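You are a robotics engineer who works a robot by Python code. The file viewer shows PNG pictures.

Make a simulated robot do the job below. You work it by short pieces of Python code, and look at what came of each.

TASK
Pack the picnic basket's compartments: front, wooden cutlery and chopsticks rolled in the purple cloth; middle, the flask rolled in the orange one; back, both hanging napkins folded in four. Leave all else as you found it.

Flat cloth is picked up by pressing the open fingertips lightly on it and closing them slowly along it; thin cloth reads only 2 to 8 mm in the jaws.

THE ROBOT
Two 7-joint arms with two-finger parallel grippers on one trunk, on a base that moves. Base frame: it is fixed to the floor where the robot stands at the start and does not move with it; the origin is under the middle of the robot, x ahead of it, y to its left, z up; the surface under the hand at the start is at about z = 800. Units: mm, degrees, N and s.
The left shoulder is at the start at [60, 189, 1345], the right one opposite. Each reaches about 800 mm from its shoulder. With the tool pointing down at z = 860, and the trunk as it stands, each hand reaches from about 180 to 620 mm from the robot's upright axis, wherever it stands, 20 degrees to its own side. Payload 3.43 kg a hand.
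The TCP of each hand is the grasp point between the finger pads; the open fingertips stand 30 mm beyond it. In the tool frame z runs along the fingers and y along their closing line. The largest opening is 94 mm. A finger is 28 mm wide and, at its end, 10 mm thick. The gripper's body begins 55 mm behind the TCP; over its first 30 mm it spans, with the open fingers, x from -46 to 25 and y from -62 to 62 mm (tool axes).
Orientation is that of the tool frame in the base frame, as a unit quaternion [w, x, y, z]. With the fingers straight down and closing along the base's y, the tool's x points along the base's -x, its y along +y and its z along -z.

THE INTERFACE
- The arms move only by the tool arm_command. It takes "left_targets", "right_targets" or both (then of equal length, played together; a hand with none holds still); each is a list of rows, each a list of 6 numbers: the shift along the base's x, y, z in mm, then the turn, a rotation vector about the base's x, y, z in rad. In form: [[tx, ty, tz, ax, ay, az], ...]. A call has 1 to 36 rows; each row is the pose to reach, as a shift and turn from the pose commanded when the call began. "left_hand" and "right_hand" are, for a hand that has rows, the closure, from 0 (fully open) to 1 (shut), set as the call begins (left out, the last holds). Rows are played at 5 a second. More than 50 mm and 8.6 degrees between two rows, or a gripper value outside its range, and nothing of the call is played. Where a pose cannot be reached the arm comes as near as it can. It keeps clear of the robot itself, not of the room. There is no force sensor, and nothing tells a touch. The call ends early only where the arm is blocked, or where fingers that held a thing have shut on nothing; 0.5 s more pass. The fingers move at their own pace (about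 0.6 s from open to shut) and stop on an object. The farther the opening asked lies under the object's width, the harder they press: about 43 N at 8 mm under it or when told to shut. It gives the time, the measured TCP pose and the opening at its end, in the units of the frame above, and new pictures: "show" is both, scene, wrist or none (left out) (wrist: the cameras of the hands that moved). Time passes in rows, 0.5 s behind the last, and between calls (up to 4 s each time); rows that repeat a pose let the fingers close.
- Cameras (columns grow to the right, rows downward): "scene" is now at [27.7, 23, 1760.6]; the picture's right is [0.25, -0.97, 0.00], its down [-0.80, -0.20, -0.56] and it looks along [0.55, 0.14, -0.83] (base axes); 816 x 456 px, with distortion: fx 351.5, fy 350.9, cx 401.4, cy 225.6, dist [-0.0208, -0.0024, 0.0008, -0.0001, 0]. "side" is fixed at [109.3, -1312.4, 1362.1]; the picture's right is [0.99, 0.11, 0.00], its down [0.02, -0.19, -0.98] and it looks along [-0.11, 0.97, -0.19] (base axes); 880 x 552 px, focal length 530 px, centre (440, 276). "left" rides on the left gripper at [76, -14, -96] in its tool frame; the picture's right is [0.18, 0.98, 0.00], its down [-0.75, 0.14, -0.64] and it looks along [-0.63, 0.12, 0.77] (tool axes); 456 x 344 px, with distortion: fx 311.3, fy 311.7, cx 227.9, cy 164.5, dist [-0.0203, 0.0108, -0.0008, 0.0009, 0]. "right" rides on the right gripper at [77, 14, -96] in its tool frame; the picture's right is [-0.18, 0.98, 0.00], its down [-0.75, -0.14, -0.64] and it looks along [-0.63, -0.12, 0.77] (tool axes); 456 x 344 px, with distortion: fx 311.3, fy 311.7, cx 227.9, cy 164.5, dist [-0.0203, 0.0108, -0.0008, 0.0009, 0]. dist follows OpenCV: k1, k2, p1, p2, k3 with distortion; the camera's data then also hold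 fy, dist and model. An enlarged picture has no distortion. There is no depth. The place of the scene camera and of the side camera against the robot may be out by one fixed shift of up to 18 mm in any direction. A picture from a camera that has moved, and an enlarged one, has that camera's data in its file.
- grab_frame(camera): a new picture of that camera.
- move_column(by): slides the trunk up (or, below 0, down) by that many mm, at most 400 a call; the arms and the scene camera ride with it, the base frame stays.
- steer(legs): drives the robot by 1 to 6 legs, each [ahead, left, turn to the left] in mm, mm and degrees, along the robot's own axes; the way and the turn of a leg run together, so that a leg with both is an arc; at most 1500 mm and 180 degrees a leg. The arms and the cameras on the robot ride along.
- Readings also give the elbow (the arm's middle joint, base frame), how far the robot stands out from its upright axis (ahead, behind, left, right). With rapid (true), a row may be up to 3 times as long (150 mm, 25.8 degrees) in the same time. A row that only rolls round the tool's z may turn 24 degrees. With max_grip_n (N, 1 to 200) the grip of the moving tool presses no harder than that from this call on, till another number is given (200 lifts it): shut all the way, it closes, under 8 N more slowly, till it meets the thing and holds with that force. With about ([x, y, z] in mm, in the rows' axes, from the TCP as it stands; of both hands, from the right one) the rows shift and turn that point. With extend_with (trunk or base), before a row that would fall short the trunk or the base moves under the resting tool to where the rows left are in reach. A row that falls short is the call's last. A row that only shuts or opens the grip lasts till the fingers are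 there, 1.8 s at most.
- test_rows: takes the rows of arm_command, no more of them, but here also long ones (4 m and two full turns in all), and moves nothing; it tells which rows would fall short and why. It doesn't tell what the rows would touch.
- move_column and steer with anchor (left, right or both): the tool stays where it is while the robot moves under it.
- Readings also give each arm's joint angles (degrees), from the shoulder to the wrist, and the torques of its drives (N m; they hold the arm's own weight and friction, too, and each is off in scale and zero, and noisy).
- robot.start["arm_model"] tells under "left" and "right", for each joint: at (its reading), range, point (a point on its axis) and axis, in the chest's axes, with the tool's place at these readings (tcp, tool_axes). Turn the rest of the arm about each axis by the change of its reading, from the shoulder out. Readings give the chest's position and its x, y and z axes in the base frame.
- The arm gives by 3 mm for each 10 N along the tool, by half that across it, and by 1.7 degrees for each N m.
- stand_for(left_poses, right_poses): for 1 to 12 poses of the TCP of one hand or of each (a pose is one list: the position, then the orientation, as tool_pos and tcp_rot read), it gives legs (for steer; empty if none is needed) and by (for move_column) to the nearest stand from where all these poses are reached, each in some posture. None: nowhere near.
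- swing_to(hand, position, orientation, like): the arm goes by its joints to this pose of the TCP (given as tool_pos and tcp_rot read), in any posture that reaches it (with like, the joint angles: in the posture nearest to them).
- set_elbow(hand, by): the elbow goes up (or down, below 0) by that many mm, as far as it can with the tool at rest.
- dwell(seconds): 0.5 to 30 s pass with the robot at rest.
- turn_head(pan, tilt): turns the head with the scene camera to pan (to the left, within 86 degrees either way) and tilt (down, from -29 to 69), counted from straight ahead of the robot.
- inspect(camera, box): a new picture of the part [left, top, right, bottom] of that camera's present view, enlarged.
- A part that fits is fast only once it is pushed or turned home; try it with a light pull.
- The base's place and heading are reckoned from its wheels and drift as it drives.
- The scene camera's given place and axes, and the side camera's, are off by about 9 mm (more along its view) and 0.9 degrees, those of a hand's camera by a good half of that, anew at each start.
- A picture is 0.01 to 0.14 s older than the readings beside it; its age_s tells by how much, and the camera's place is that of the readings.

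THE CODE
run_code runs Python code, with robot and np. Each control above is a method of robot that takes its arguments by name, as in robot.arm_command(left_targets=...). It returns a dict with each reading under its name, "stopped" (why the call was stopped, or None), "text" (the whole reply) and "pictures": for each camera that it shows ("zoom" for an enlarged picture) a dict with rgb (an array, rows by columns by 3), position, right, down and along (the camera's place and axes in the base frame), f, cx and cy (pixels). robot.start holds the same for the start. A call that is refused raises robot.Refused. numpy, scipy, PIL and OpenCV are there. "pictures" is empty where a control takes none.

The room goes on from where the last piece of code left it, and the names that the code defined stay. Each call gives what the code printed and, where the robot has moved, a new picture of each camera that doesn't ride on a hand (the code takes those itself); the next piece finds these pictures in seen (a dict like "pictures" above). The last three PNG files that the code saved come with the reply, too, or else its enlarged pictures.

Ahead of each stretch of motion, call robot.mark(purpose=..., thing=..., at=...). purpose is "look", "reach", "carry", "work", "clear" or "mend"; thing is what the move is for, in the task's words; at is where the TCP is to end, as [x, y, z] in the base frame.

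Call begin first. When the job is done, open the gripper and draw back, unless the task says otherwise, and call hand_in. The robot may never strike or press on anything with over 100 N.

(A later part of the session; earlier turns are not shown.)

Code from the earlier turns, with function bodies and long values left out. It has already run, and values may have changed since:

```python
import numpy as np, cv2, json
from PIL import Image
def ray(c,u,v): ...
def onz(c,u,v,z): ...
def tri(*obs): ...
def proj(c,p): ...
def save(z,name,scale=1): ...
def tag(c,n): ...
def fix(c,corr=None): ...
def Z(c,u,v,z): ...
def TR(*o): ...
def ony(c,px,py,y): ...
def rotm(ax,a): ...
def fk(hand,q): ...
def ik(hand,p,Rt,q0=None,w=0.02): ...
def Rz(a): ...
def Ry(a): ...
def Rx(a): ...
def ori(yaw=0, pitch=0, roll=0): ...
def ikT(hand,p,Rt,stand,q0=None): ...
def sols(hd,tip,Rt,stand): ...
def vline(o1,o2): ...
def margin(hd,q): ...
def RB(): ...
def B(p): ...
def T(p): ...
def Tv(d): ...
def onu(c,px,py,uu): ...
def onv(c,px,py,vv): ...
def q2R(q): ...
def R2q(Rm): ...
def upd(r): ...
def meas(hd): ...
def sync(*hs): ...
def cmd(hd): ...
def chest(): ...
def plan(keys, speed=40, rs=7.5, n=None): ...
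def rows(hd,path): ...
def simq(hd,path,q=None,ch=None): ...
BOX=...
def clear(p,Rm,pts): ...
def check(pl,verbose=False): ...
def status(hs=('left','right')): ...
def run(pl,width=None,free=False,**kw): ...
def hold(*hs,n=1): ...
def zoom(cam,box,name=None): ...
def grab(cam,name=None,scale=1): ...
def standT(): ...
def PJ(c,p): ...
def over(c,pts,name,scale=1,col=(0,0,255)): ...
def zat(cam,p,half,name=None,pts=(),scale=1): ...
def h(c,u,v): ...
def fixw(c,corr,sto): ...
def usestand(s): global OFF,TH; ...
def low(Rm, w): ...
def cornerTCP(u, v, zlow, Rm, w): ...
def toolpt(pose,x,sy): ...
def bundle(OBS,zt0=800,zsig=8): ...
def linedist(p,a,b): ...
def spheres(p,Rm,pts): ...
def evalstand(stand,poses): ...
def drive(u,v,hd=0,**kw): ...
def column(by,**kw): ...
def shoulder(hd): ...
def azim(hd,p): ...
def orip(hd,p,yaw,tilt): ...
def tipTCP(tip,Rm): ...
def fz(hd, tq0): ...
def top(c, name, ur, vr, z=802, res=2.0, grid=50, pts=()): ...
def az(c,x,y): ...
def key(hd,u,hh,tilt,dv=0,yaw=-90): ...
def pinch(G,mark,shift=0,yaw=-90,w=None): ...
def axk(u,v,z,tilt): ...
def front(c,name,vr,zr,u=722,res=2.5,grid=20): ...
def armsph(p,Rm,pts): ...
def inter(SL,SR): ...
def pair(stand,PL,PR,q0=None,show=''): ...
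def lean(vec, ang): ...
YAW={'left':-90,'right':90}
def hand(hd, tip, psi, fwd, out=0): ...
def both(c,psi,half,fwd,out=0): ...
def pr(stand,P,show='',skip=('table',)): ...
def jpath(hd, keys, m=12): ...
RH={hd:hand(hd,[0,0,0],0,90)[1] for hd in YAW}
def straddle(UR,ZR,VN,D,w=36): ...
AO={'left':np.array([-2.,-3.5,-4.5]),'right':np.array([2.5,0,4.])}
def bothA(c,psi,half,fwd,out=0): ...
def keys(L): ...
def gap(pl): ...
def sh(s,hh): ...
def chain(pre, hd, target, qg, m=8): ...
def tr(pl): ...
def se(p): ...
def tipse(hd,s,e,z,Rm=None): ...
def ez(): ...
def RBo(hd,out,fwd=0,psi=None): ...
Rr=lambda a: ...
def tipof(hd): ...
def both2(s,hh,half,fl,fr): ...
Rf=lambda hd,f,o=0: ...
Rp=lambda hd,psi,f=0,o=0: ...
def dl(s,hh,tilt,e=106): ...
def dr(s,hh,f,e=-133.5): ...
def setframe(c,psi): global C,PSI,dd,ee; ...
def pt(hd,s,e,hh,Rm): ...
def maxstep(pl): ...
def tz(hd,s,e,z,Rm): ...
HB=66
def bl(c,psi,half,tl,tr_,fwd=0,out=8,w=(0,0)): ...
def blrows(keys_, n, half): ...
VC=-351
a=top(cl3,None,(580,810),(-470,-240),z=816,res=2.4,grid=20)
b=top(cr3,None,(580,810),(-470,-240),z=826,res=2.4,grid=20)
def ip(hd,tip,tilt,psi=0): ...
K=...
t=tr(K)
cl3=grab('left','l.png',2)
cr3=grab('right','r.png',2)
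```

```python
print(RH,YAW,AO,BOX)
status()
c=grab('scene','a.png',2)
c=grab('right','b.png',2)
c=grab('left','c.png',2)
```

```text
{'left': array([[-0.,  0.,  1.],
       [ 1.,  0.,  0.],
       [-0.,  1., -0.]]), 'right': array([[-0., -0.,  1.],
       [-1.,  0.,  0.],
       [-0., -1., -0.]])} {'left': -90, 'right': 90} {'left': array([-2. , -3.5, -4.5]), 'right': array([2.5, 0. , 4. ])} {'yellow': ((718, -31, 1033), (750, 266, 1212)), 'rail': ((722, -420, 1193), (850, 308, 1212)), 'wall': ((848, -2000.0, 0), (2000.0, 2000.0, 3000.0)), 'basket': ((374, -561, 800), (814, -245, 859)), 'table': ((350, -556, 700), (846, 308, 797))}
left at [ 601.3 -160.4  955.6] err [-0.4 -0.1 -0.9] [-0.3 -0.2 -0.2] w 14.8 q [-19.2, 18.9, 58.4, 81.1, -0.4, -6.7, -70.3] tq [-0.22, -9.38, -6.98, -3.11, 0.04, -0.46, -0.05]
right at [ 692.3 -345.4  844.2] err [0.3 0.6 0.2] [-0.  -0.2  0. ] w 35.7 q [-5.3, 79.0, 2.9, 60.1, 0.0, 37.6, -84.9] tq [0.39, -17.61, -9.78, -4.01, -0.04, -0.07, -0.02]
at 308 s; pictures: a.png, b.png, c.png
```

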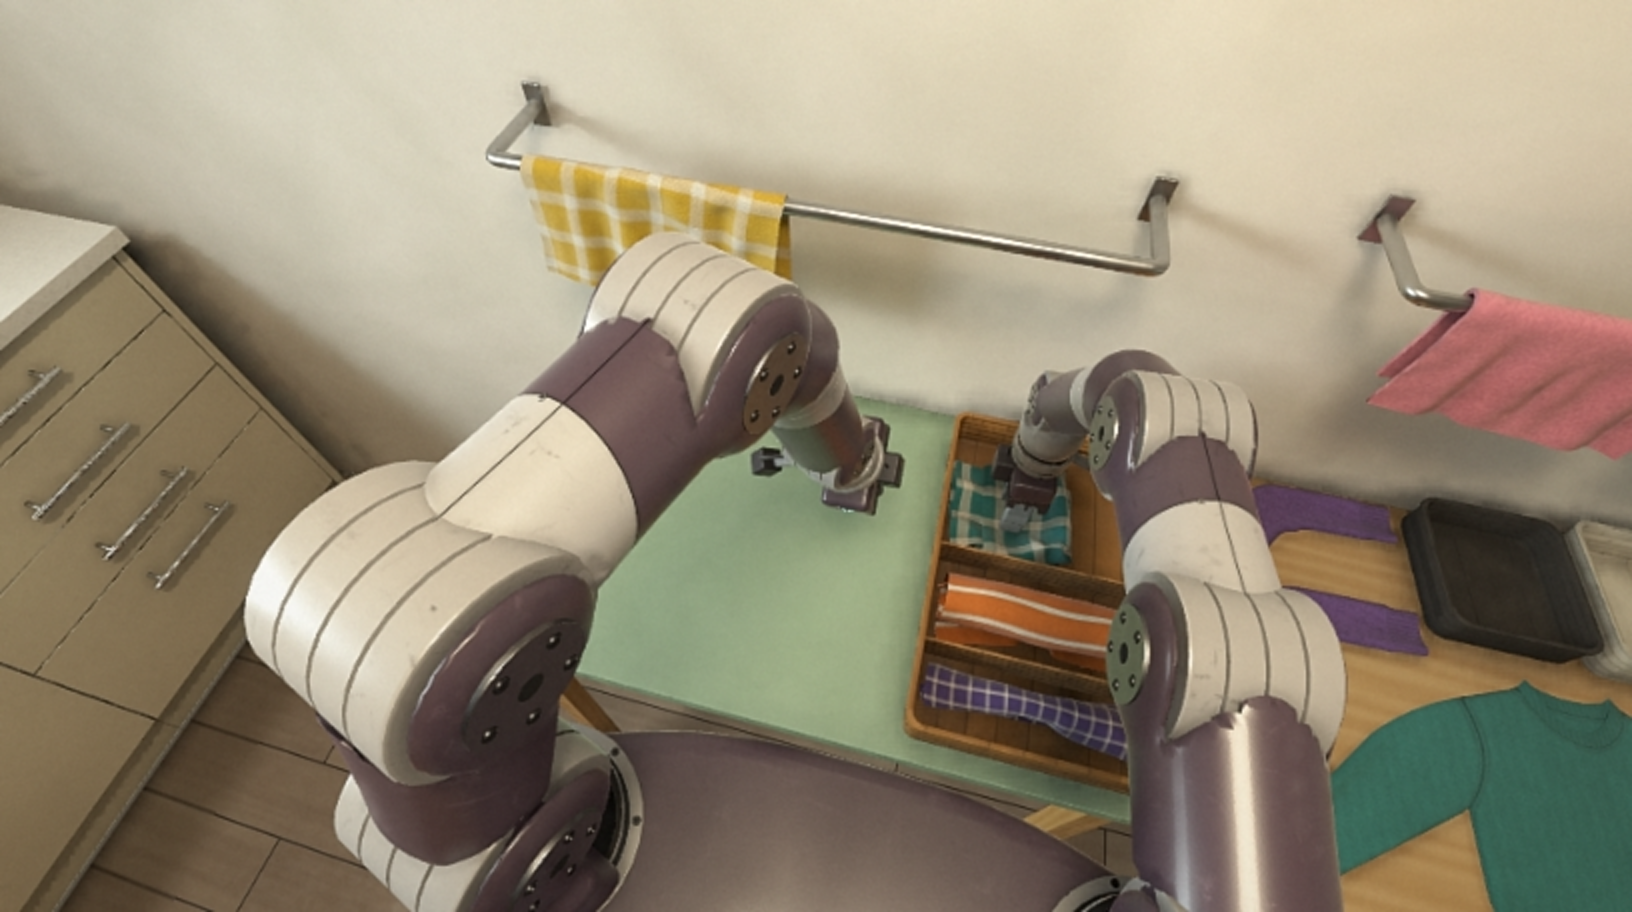

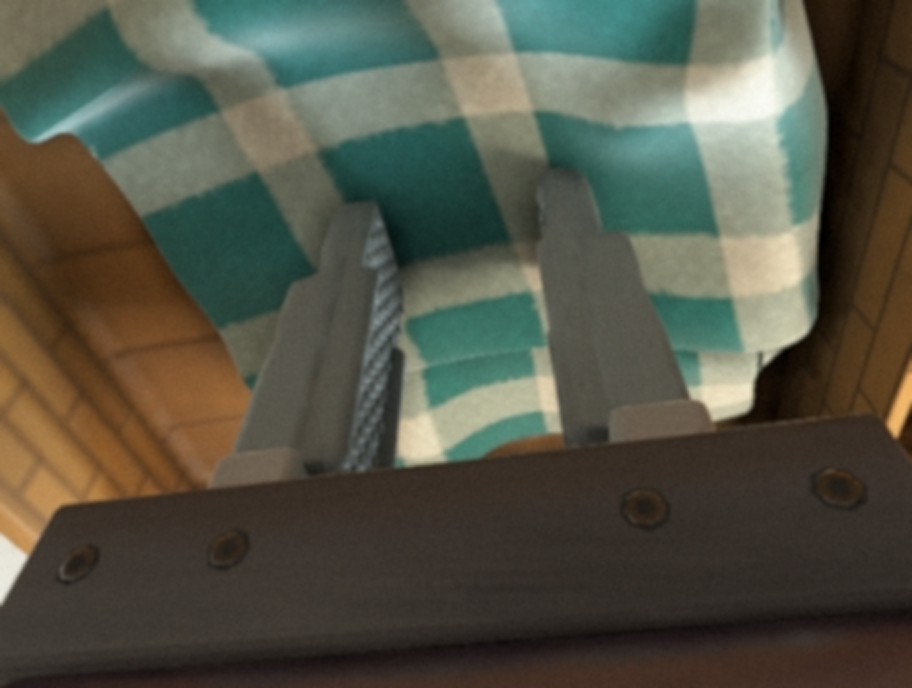

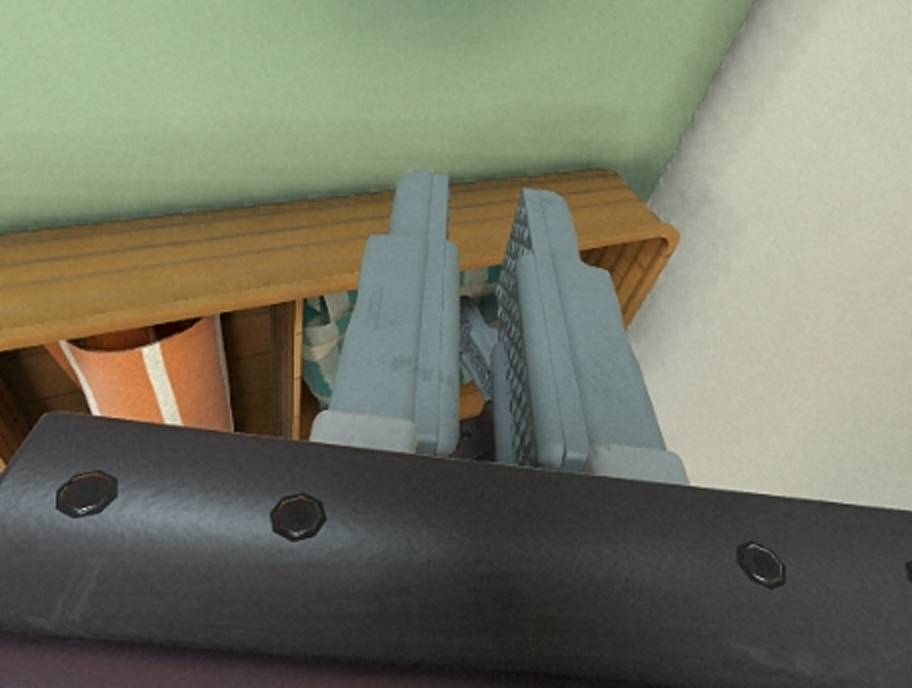

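```python
p,Rm=cmd('right')
robot.mark(purpose='mend',thing='teal napkin',at=B(p+[0,0,-2]).tolist())
run({'right':[(p+[0,0,-2],Rm)]})
print(ez())
```

```text
right at [ 692.5 -346.3  842.5] err [ 0.5 -0.3  0.5] [-0.  -0.2  0. ] w 35.7 q [-5.2, 79.4, 2.9, 59.8, 0.0, 37.6, -85.0] tq [-0.11, -17.83, -9.87, -3.8, -0.01, -0.02, -0.03]
{'left': -0.9, 'right': 0.5}
at 308 s; pictures: scene, side
```

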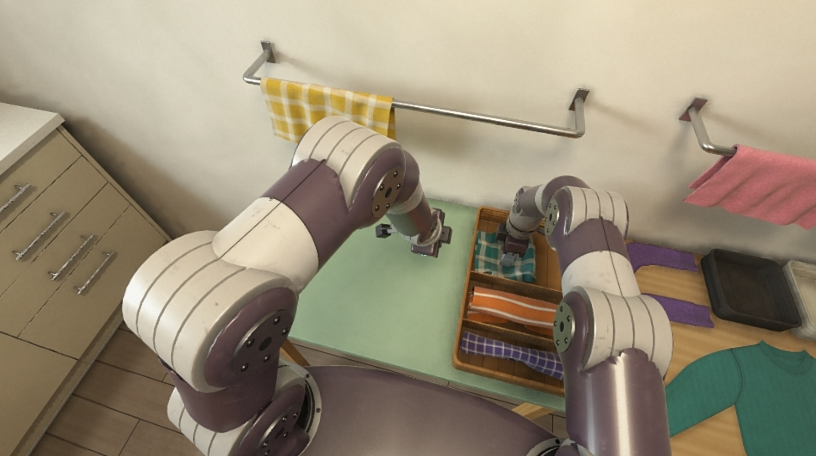

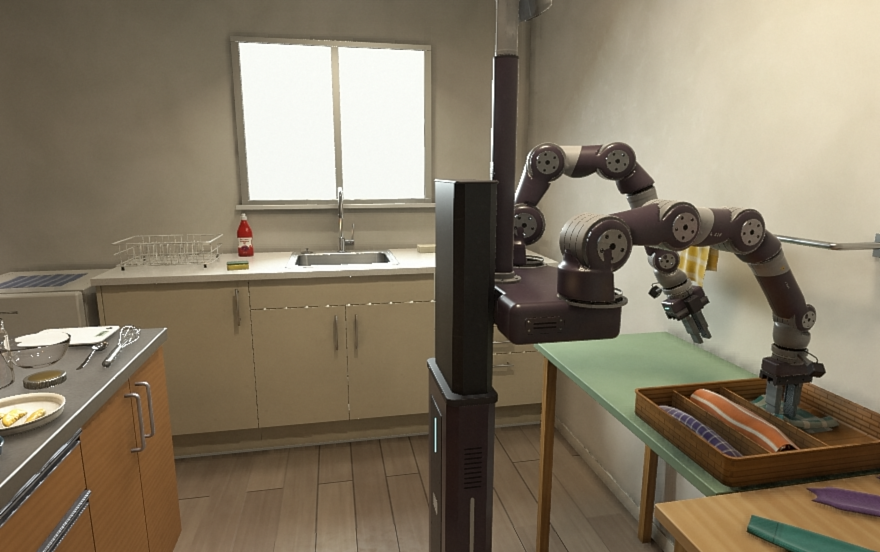

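```python
p,Rm=cmd('right')
run({'right':[(p+[0,0,-1.5],Rm)]*6},width={'right':0},max_grip_n=7.5)
print(ez())
c=grab('right','b.png',2)
```

```text
right at [ 692.7 -346.2  841.6] err [ 0.7 -0.2  1.1] [ 0.1 -0.2  0. ] w 12.5 q [-5.1, 79.7, 2.9, 59.4, 0.1, 37.7, -85.2] tq [-0.68, -16.64, -8.87, -3.59, 0.07, 0.06, 0.04]
{'left': -0.9, 'right': 1.1}
at 310 s; pictures: scene, side, b.png
```

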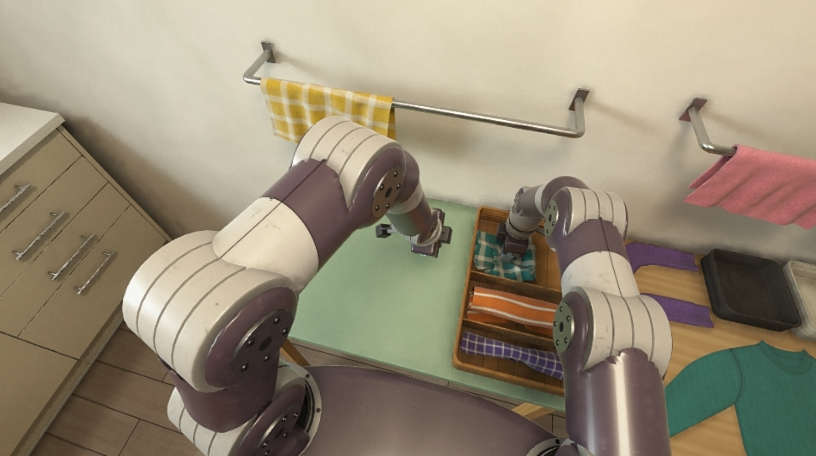

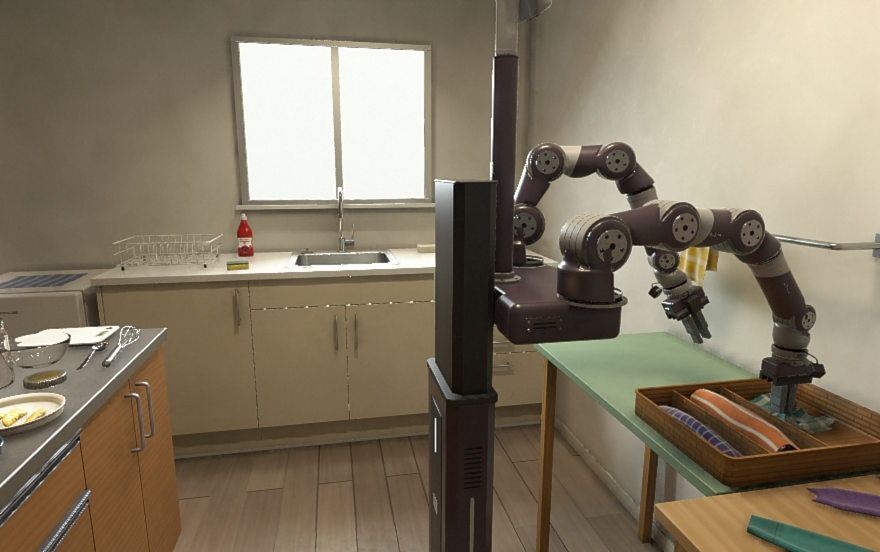

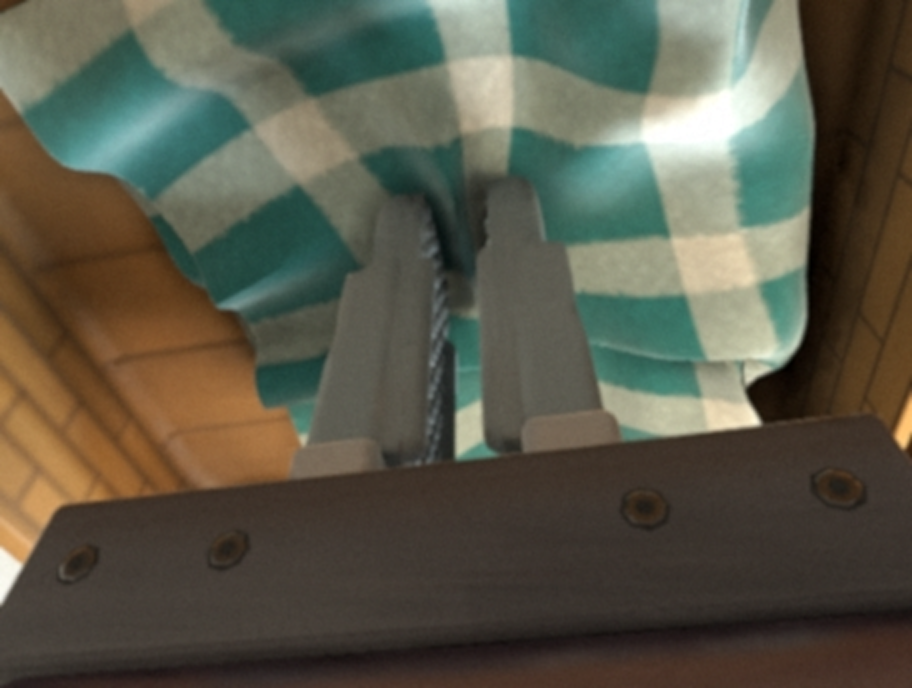

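```python
p,Rm=cmd('right')
run({'right':[(p,Rm)]*3+[(p+[0,0,2],Rm),(p+[0,0,7],Rm),(p+[0,0,14],Rm)]},width={'right':0},max_grip_n=22)
print(ez())
c=grab('right','b.png',2)
z=zat('scene',[690,-330,820],55,'a.png')
z=zat('side',[690,-330,820],70,'c.png')
```

```text
right at [ 691.6 -345.7  854.2] err [-0.4  0.3 -0.3] [ 0.2 -0.1  0.1] w 1.9 q [-5.2, 77.2, 3.2, 61.4, 0.3, 37.9, -85.4] tq [0.16, -17.39, -10.17, -4.16, -0.02, 0.06, 0.0]
{'left': -0.8, 'right': -0.3}
at 312 s; pictures: scene, side, b.png, a.png, c.png
```

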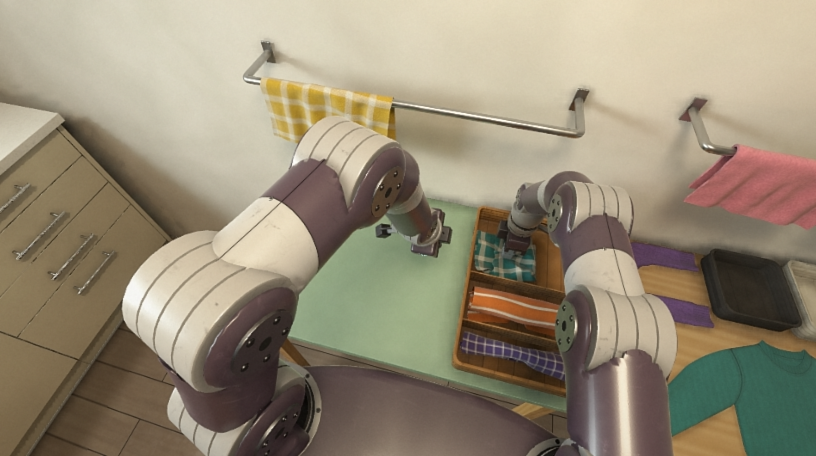

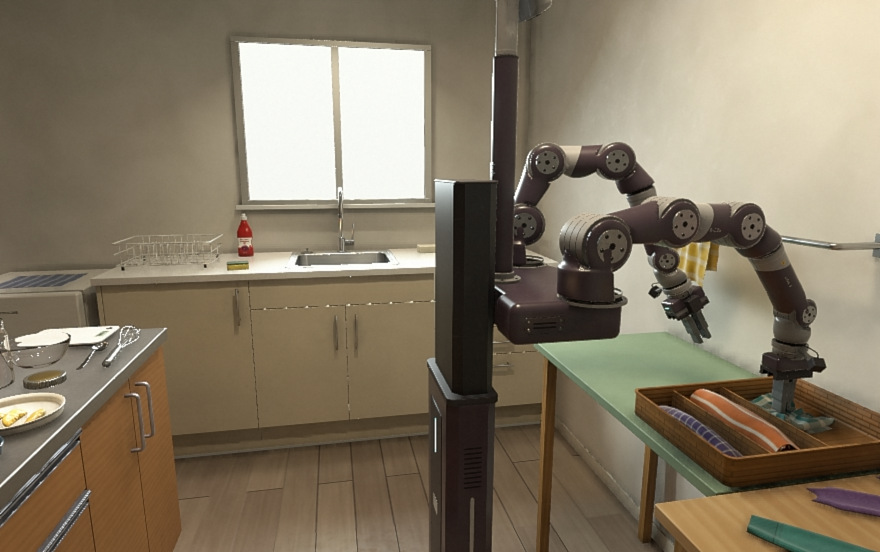

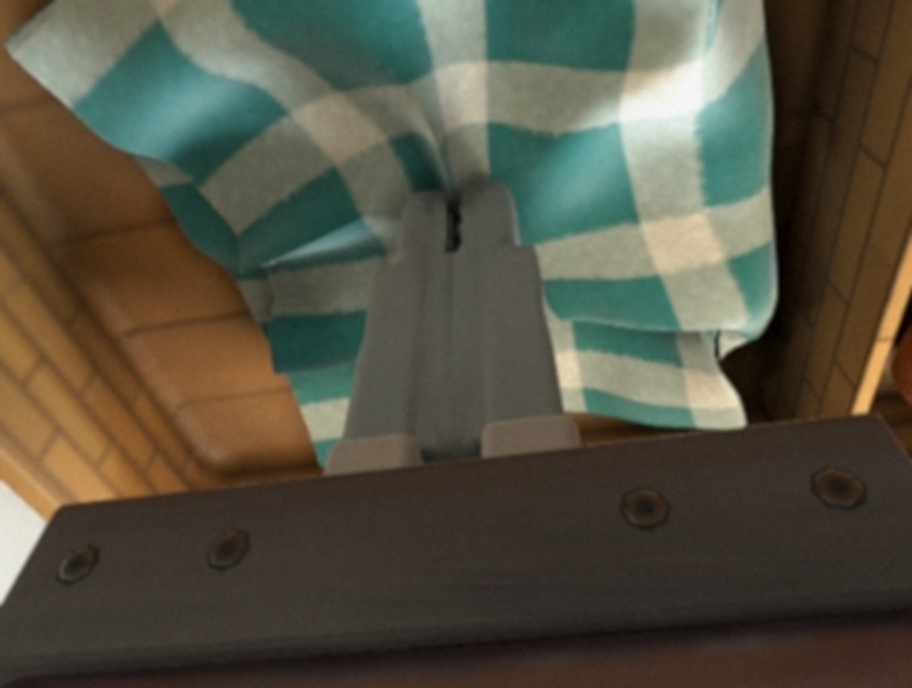

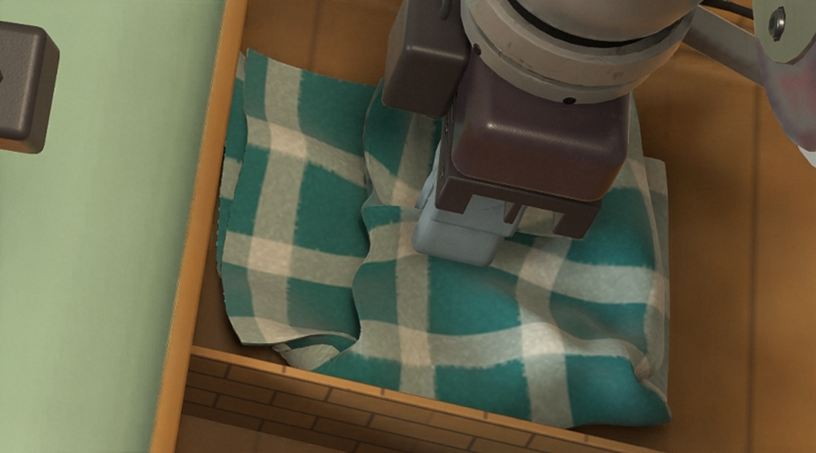

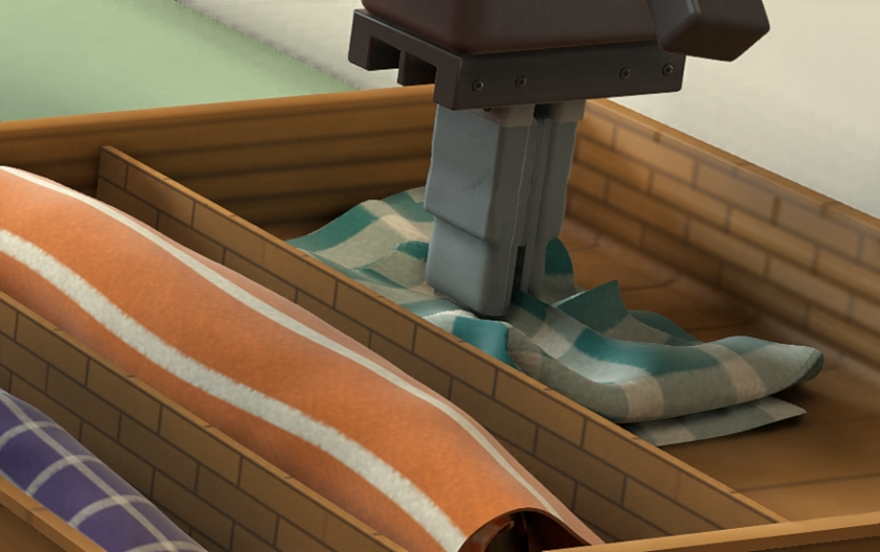

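```python
print(tipof('right'))
pl=plan({'right':[hand('right',[692,-350,838],0,0,12),hand('right',[692,-356,856],0,0,30)]},speed=15,rs=6)
check(pl);print(maxstep(pl))
if tr(pl).startswith('every'):
    robot.mark(purpose='mend',thing='teal napkin',at=B(pl['right'][-1][0]).tolist())
    run(pl)
    c=grab('right','b.png',2)
    z=zat('scene',[690,-330,820],55,'a.png')
    z=zat('side',[690,-330,820],70,'c.png')
```

```text
[ 692.  -346.   824.5]
right 6 rows; err 0.0 end q [   9.    77.9    4.1   58.    38.7   52.1 -126.8] max dq [ 3.1  1.1  0.6  1.5 10.   4.1 10.9] {'basket': 43}
every row is in reach
(np.float64(6.31578947368421), np.float64(8.607616479176686))
right at [ 692.2 -371.2  882.4] err [ 0.2 -0.2  0.4] [ 0.1 -0.2 -0.2] w 1.9 q [9.0, 77.2, 4.6, 58.8, 39.3, 51.5, -127.4] tq [-0.63, -17.86, -9.79, -4.26, 0.29, 0.31, 0.06]
at 314 s; pictures: scene, side, b.png, a.png, c.png
```

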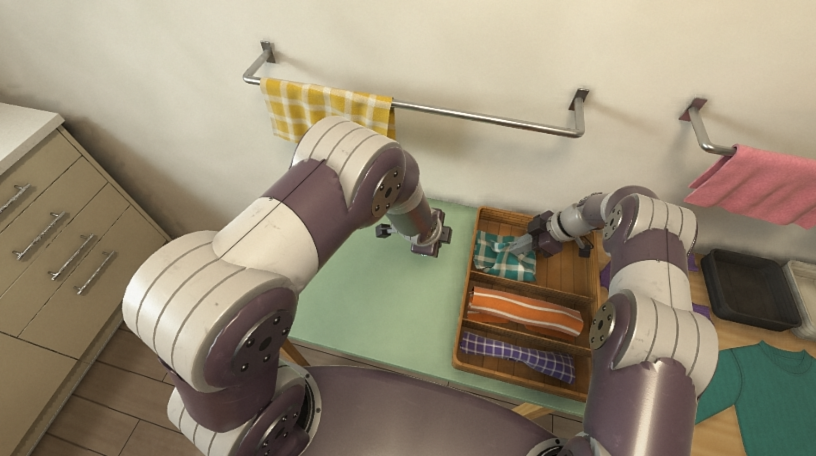

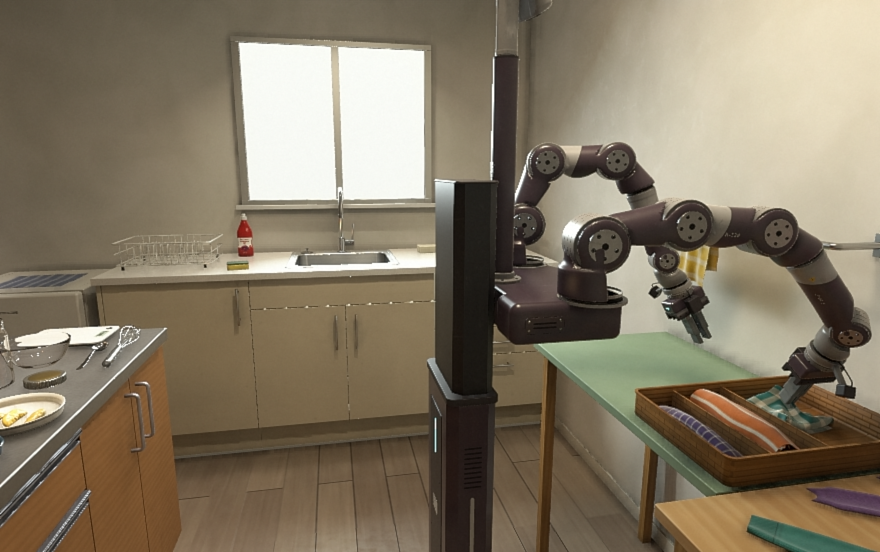

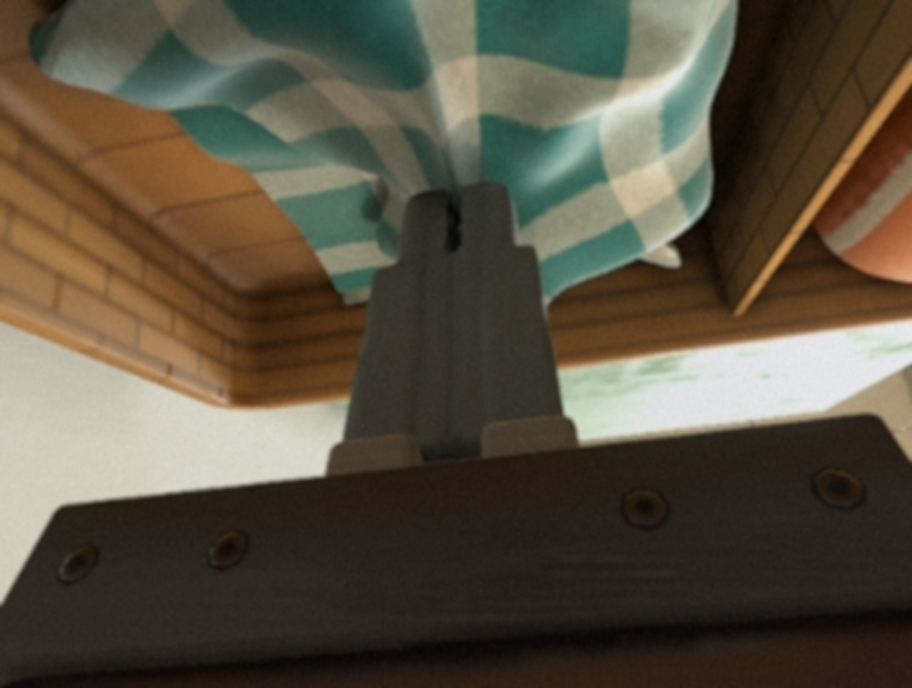

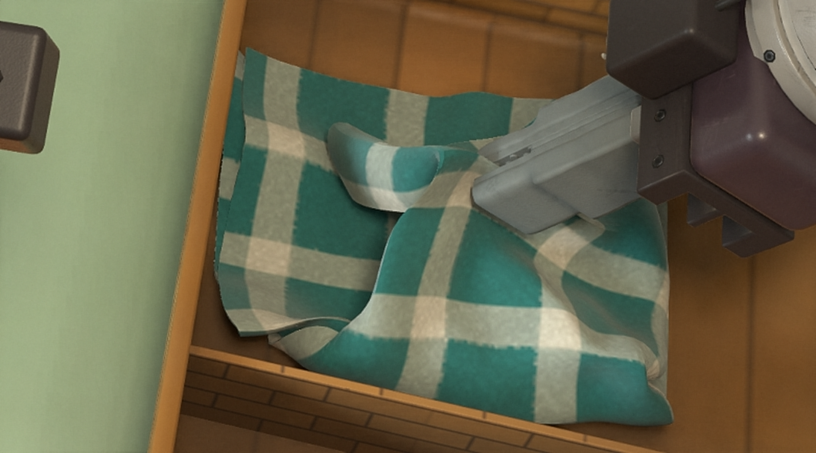

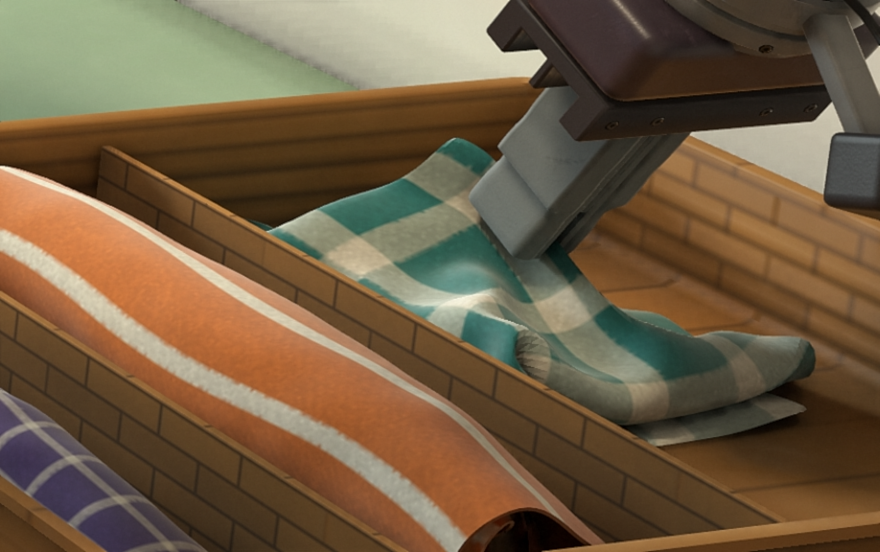

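```python
z=zat('scene',[680,-310,830],30,'a.png',scale=1.6)
z2=zat('left',[680,-320,835],80,'b.png',scale=2)
```

```text
at 314 s; pictures: a.png, b.png
```

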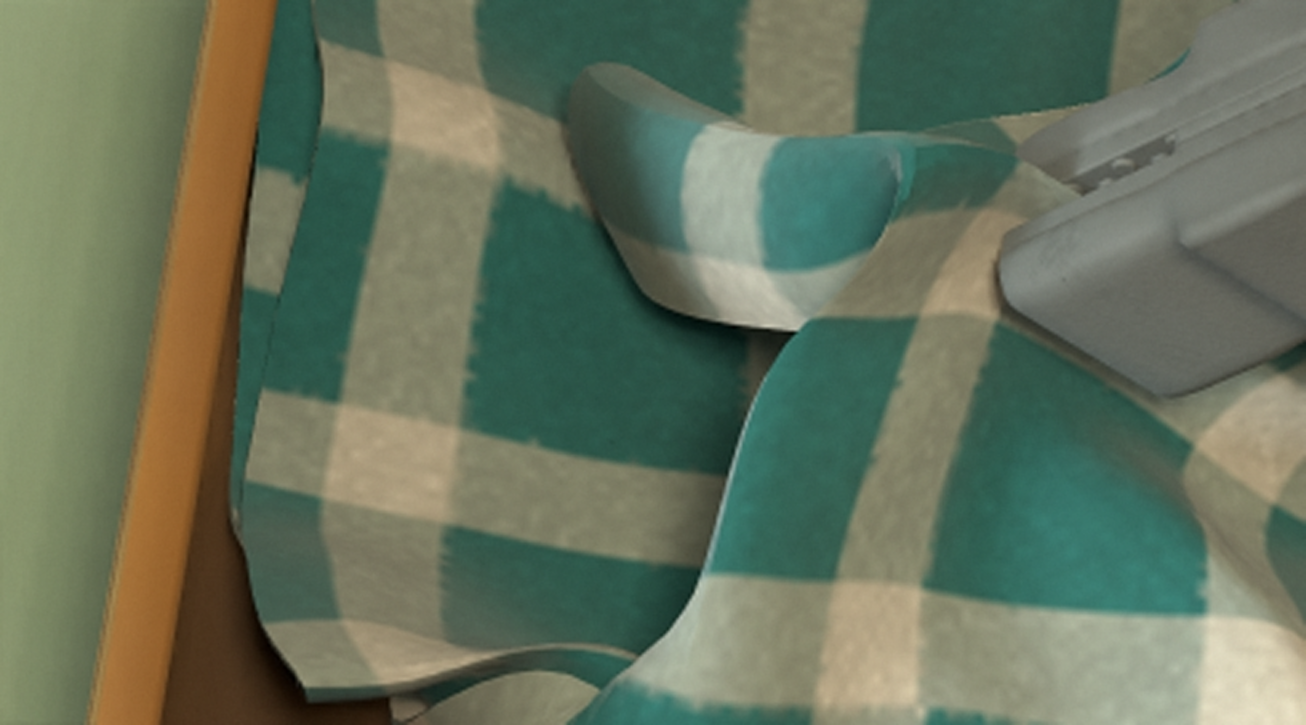

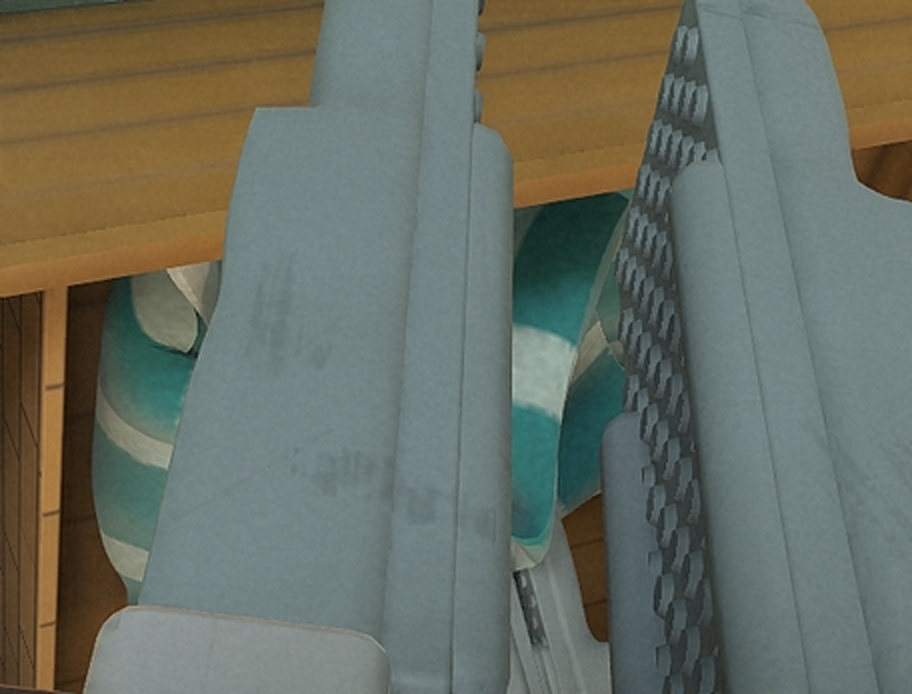

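```python
robot.mark(purpose='look',thing='teal napkin',at=B(cmd('left')[0]).tolist())
run(hold('left'),width={'left':70})
z2=zat('left',[690,-320,835],70,'b.png',scale=2)
zs=zat('scene',[680,-310,830],30,'a.png',scale=1.6)
zr=zat('right',[710,-320,835],130,'c.png',scale=2)
print(T(zs['position']),T(z2['position']))
```

```text
left at [ 601.2 -161.4  956.1] err [-0.5 -1.  -0.4] [-0.1 -0.  -0.2] w 69.9 q [-19.3, 18.9, 58.3, 81.0, -0.2, -6.5, -70.4] tq [-0.33, -9.49, -7.15, -3.11, 0.0, -0.5, -0.05]
[ 150.3 -180.3 1640.8] [ 547.9  -70.6 1022.9]
at 315 s; pictures: scene, side, b.png, a.png, c.png
```

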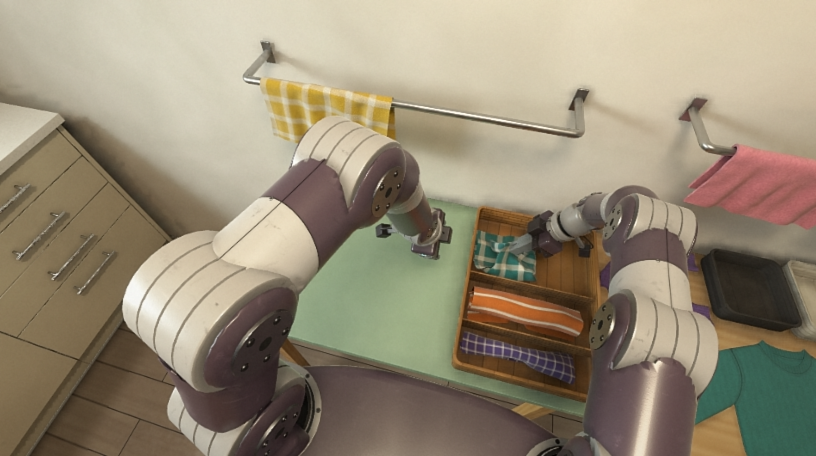

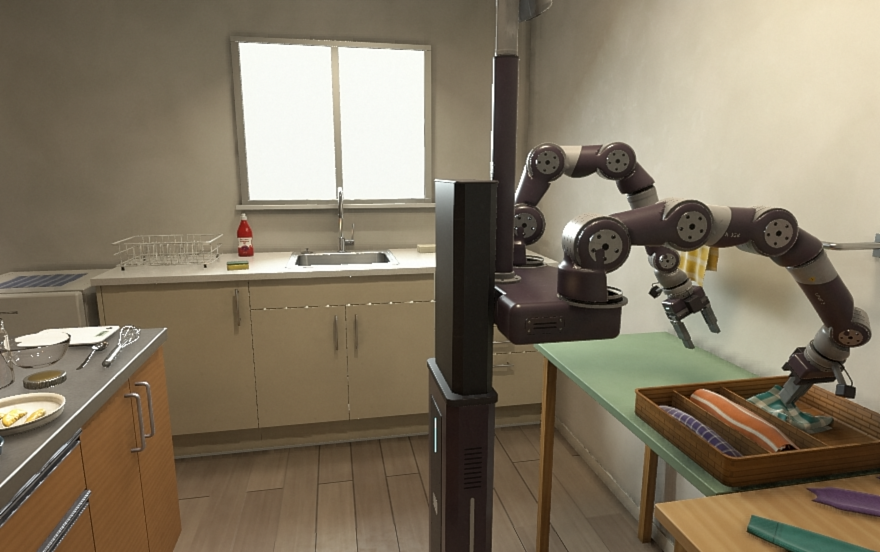

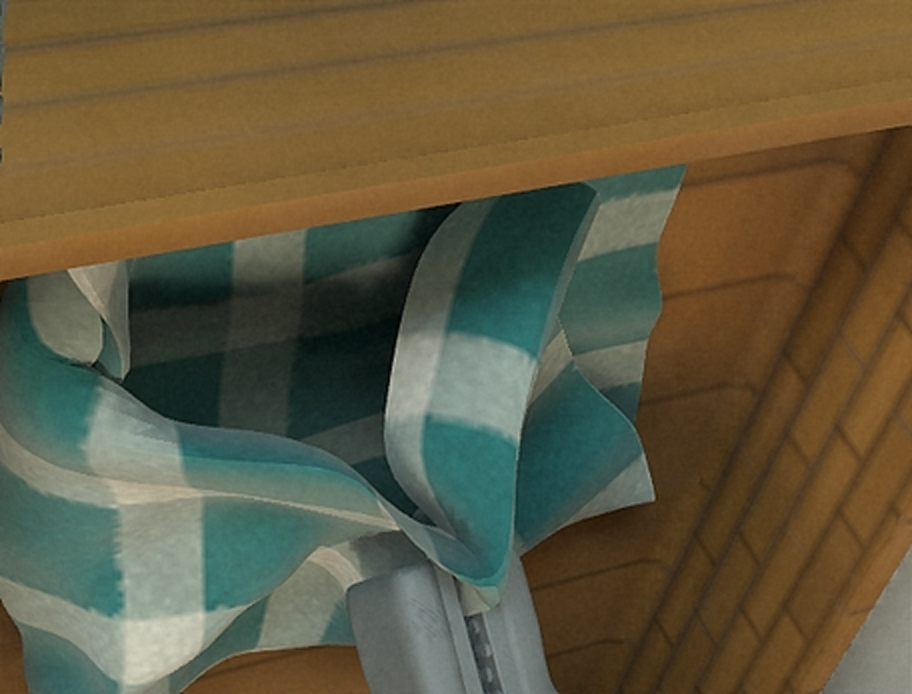

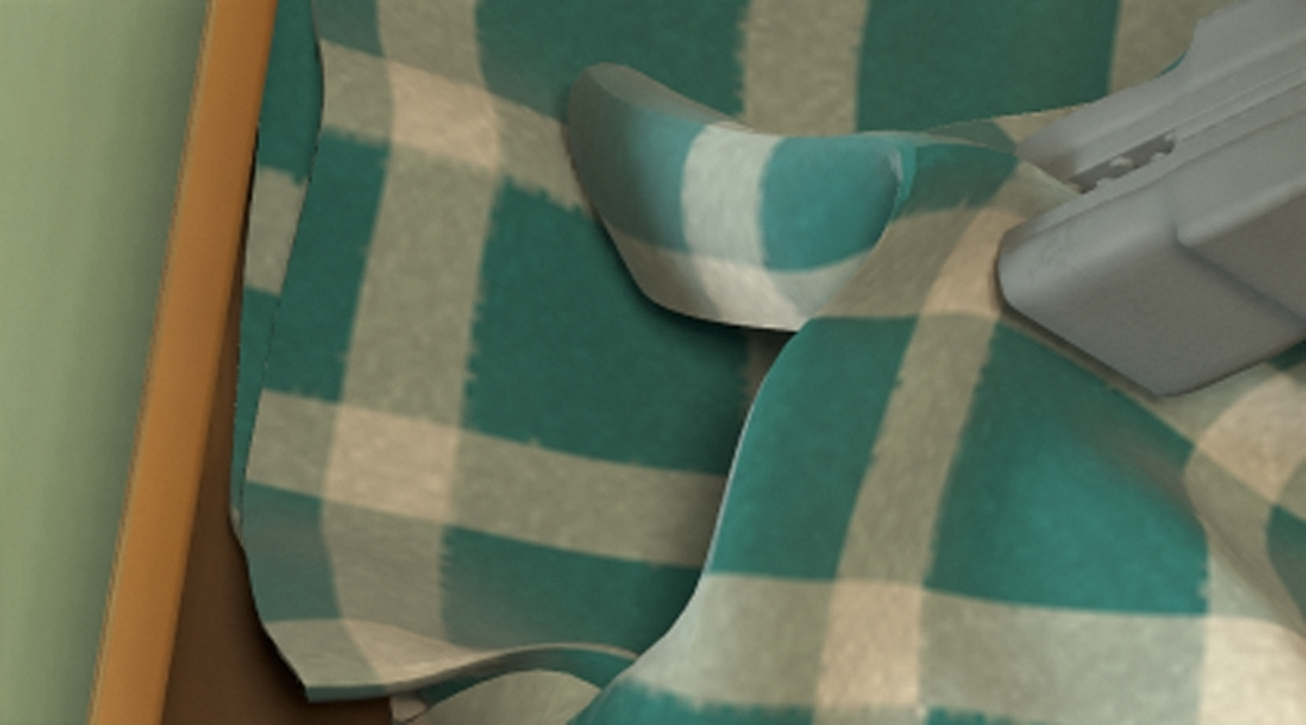

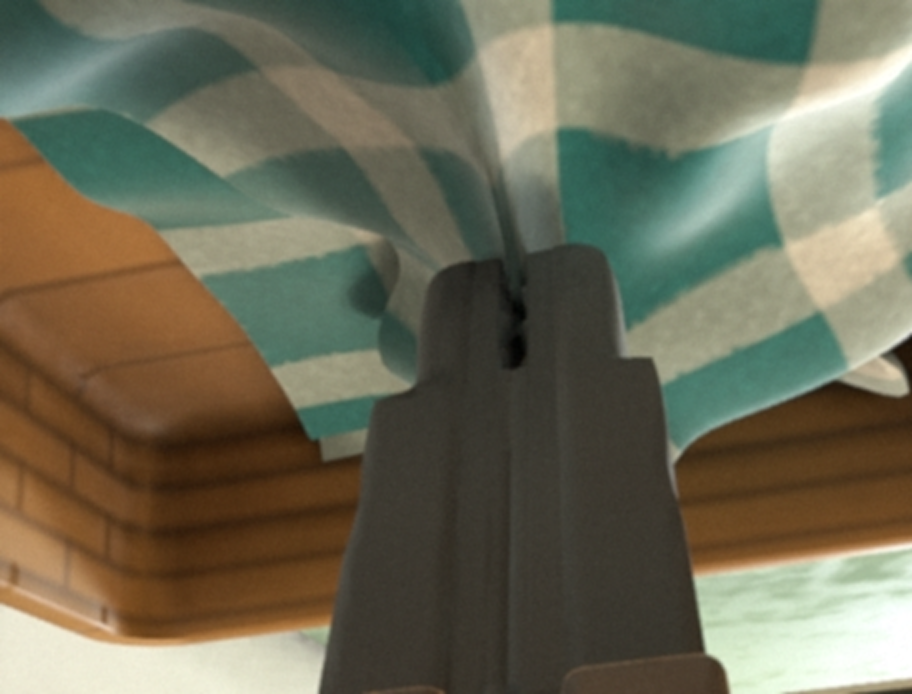

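```python
def hs(c,x,y,s): return (c,(x+.5)/s-.5,(y+.5)/s-.5)
for nm,a,b in [('stripe low inner',(685,250),(443,335)),('stripe up inner',(760,265),(425,415)),('free low',(715,320),(400,335)),('free up',(800,330),(388,415)),('hinge low',(715,125),(535,365)),('hinge up',(775,140),(520,440)),('apex',(905,150),(495,585))]:
    print(nm,TR(hs(zs,*a,1.6),hs(z2,*b,2)))
print('tip at 815',Z(zs,600/1.6,65/1.6,815),Z(zs,570/1.6,110/1.6,815),Z(zs,650/1.6,300/1.6,815))
print('low left edge',Z(zs,315/1.6,0,812),Z(zs,240/1.6,500/1.6,812),Z(zs,310/1.6,690/1.6,812))
print('right tips',tipof('right'), PJ(zs,tipof('right'))*1.6, PJ(z2,tipof('right'))*2)
```

```text
stripe low inner (array([ 685.8, -310.4,  840.8]), [2.8, 2.8])
stripe up inner (array([ 679.8, -317.7,  850.2]), [2.7, 2.7])
free low (array([ 681.4, -315.8,  834.7]), [2.4, 2.4])
free up (array([ 676.8, -324.2,  843.8]), [2.2, 2.2])
hinge low (array([ 698.3, -310.8,  850. ]), [2.7, 2.7])
hinge up (array([ 691.8, -316.4,  859.7]), [2.3, 2.3])
apex (array([ 681.7, -328. ,  877.6]), [2.4, 2.4])
tip at 815 [ 731.2 -301.3  815. ] [ 723.5 -298.4  815. ] [ 698.1 -311.   815. ]
low left edge [ 734.  -265.4  812. ] [ 658.8 -265.9  812. ] [ 634.9 -277.5  812. ]
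right tips [ 692. -356.  856.] [1103.8  246.7] [471.4 566.8]
at 315 s; pictures: none, as the robot has not moved
```

```python
pl=plan({'right':[hand('right',[694,-366,850],0,4,26),hand('right',[696,-379,838],0,6,18),hand('right',[696,-386,826],0,6,12)]},speed=10,rs=4)
check(pl);print(maxstep(pl))
if tr(pl).startswith('every'):
    robot.mark(purpose='mend',thing='teal napkin',at=B(pl['right'][-1][0]).tolist())
    run(pl)
    z2=zat('left',[690,-330,830],80,'b.png',scale=2)
    zs=zat('scene',[690,-330,820],45,'a.png',scale=1.4)
    z=zat('side',[690,-330,820],70,'c.png')
```

```text
right 6 rows; err 0.0 end q [   4.8   73.3    7.3   65.8   24.8   30.9 -116.8] max dq [1.1 2.3 1.7 2.8 4.7 5.6 4.9] {'basket': 35}
every row is in reach
(np.float64(4.189915118079069), np.float64(7.262419290885565))
right at [ 693.2 -391.8  855.2] err [0.3 0.4 0. ] [ 0.1 -0.4  0.3] w 1.9 q [4.9, 72.7, 8.0, 66.1, 25.7, 30.3, -118.0] tq [-0.12, -18.16, -9.48, -3.62, 0.07, -0.04, 0.08]
at 317 s; pictures: scene, side, b.png, a.png, c.png
```

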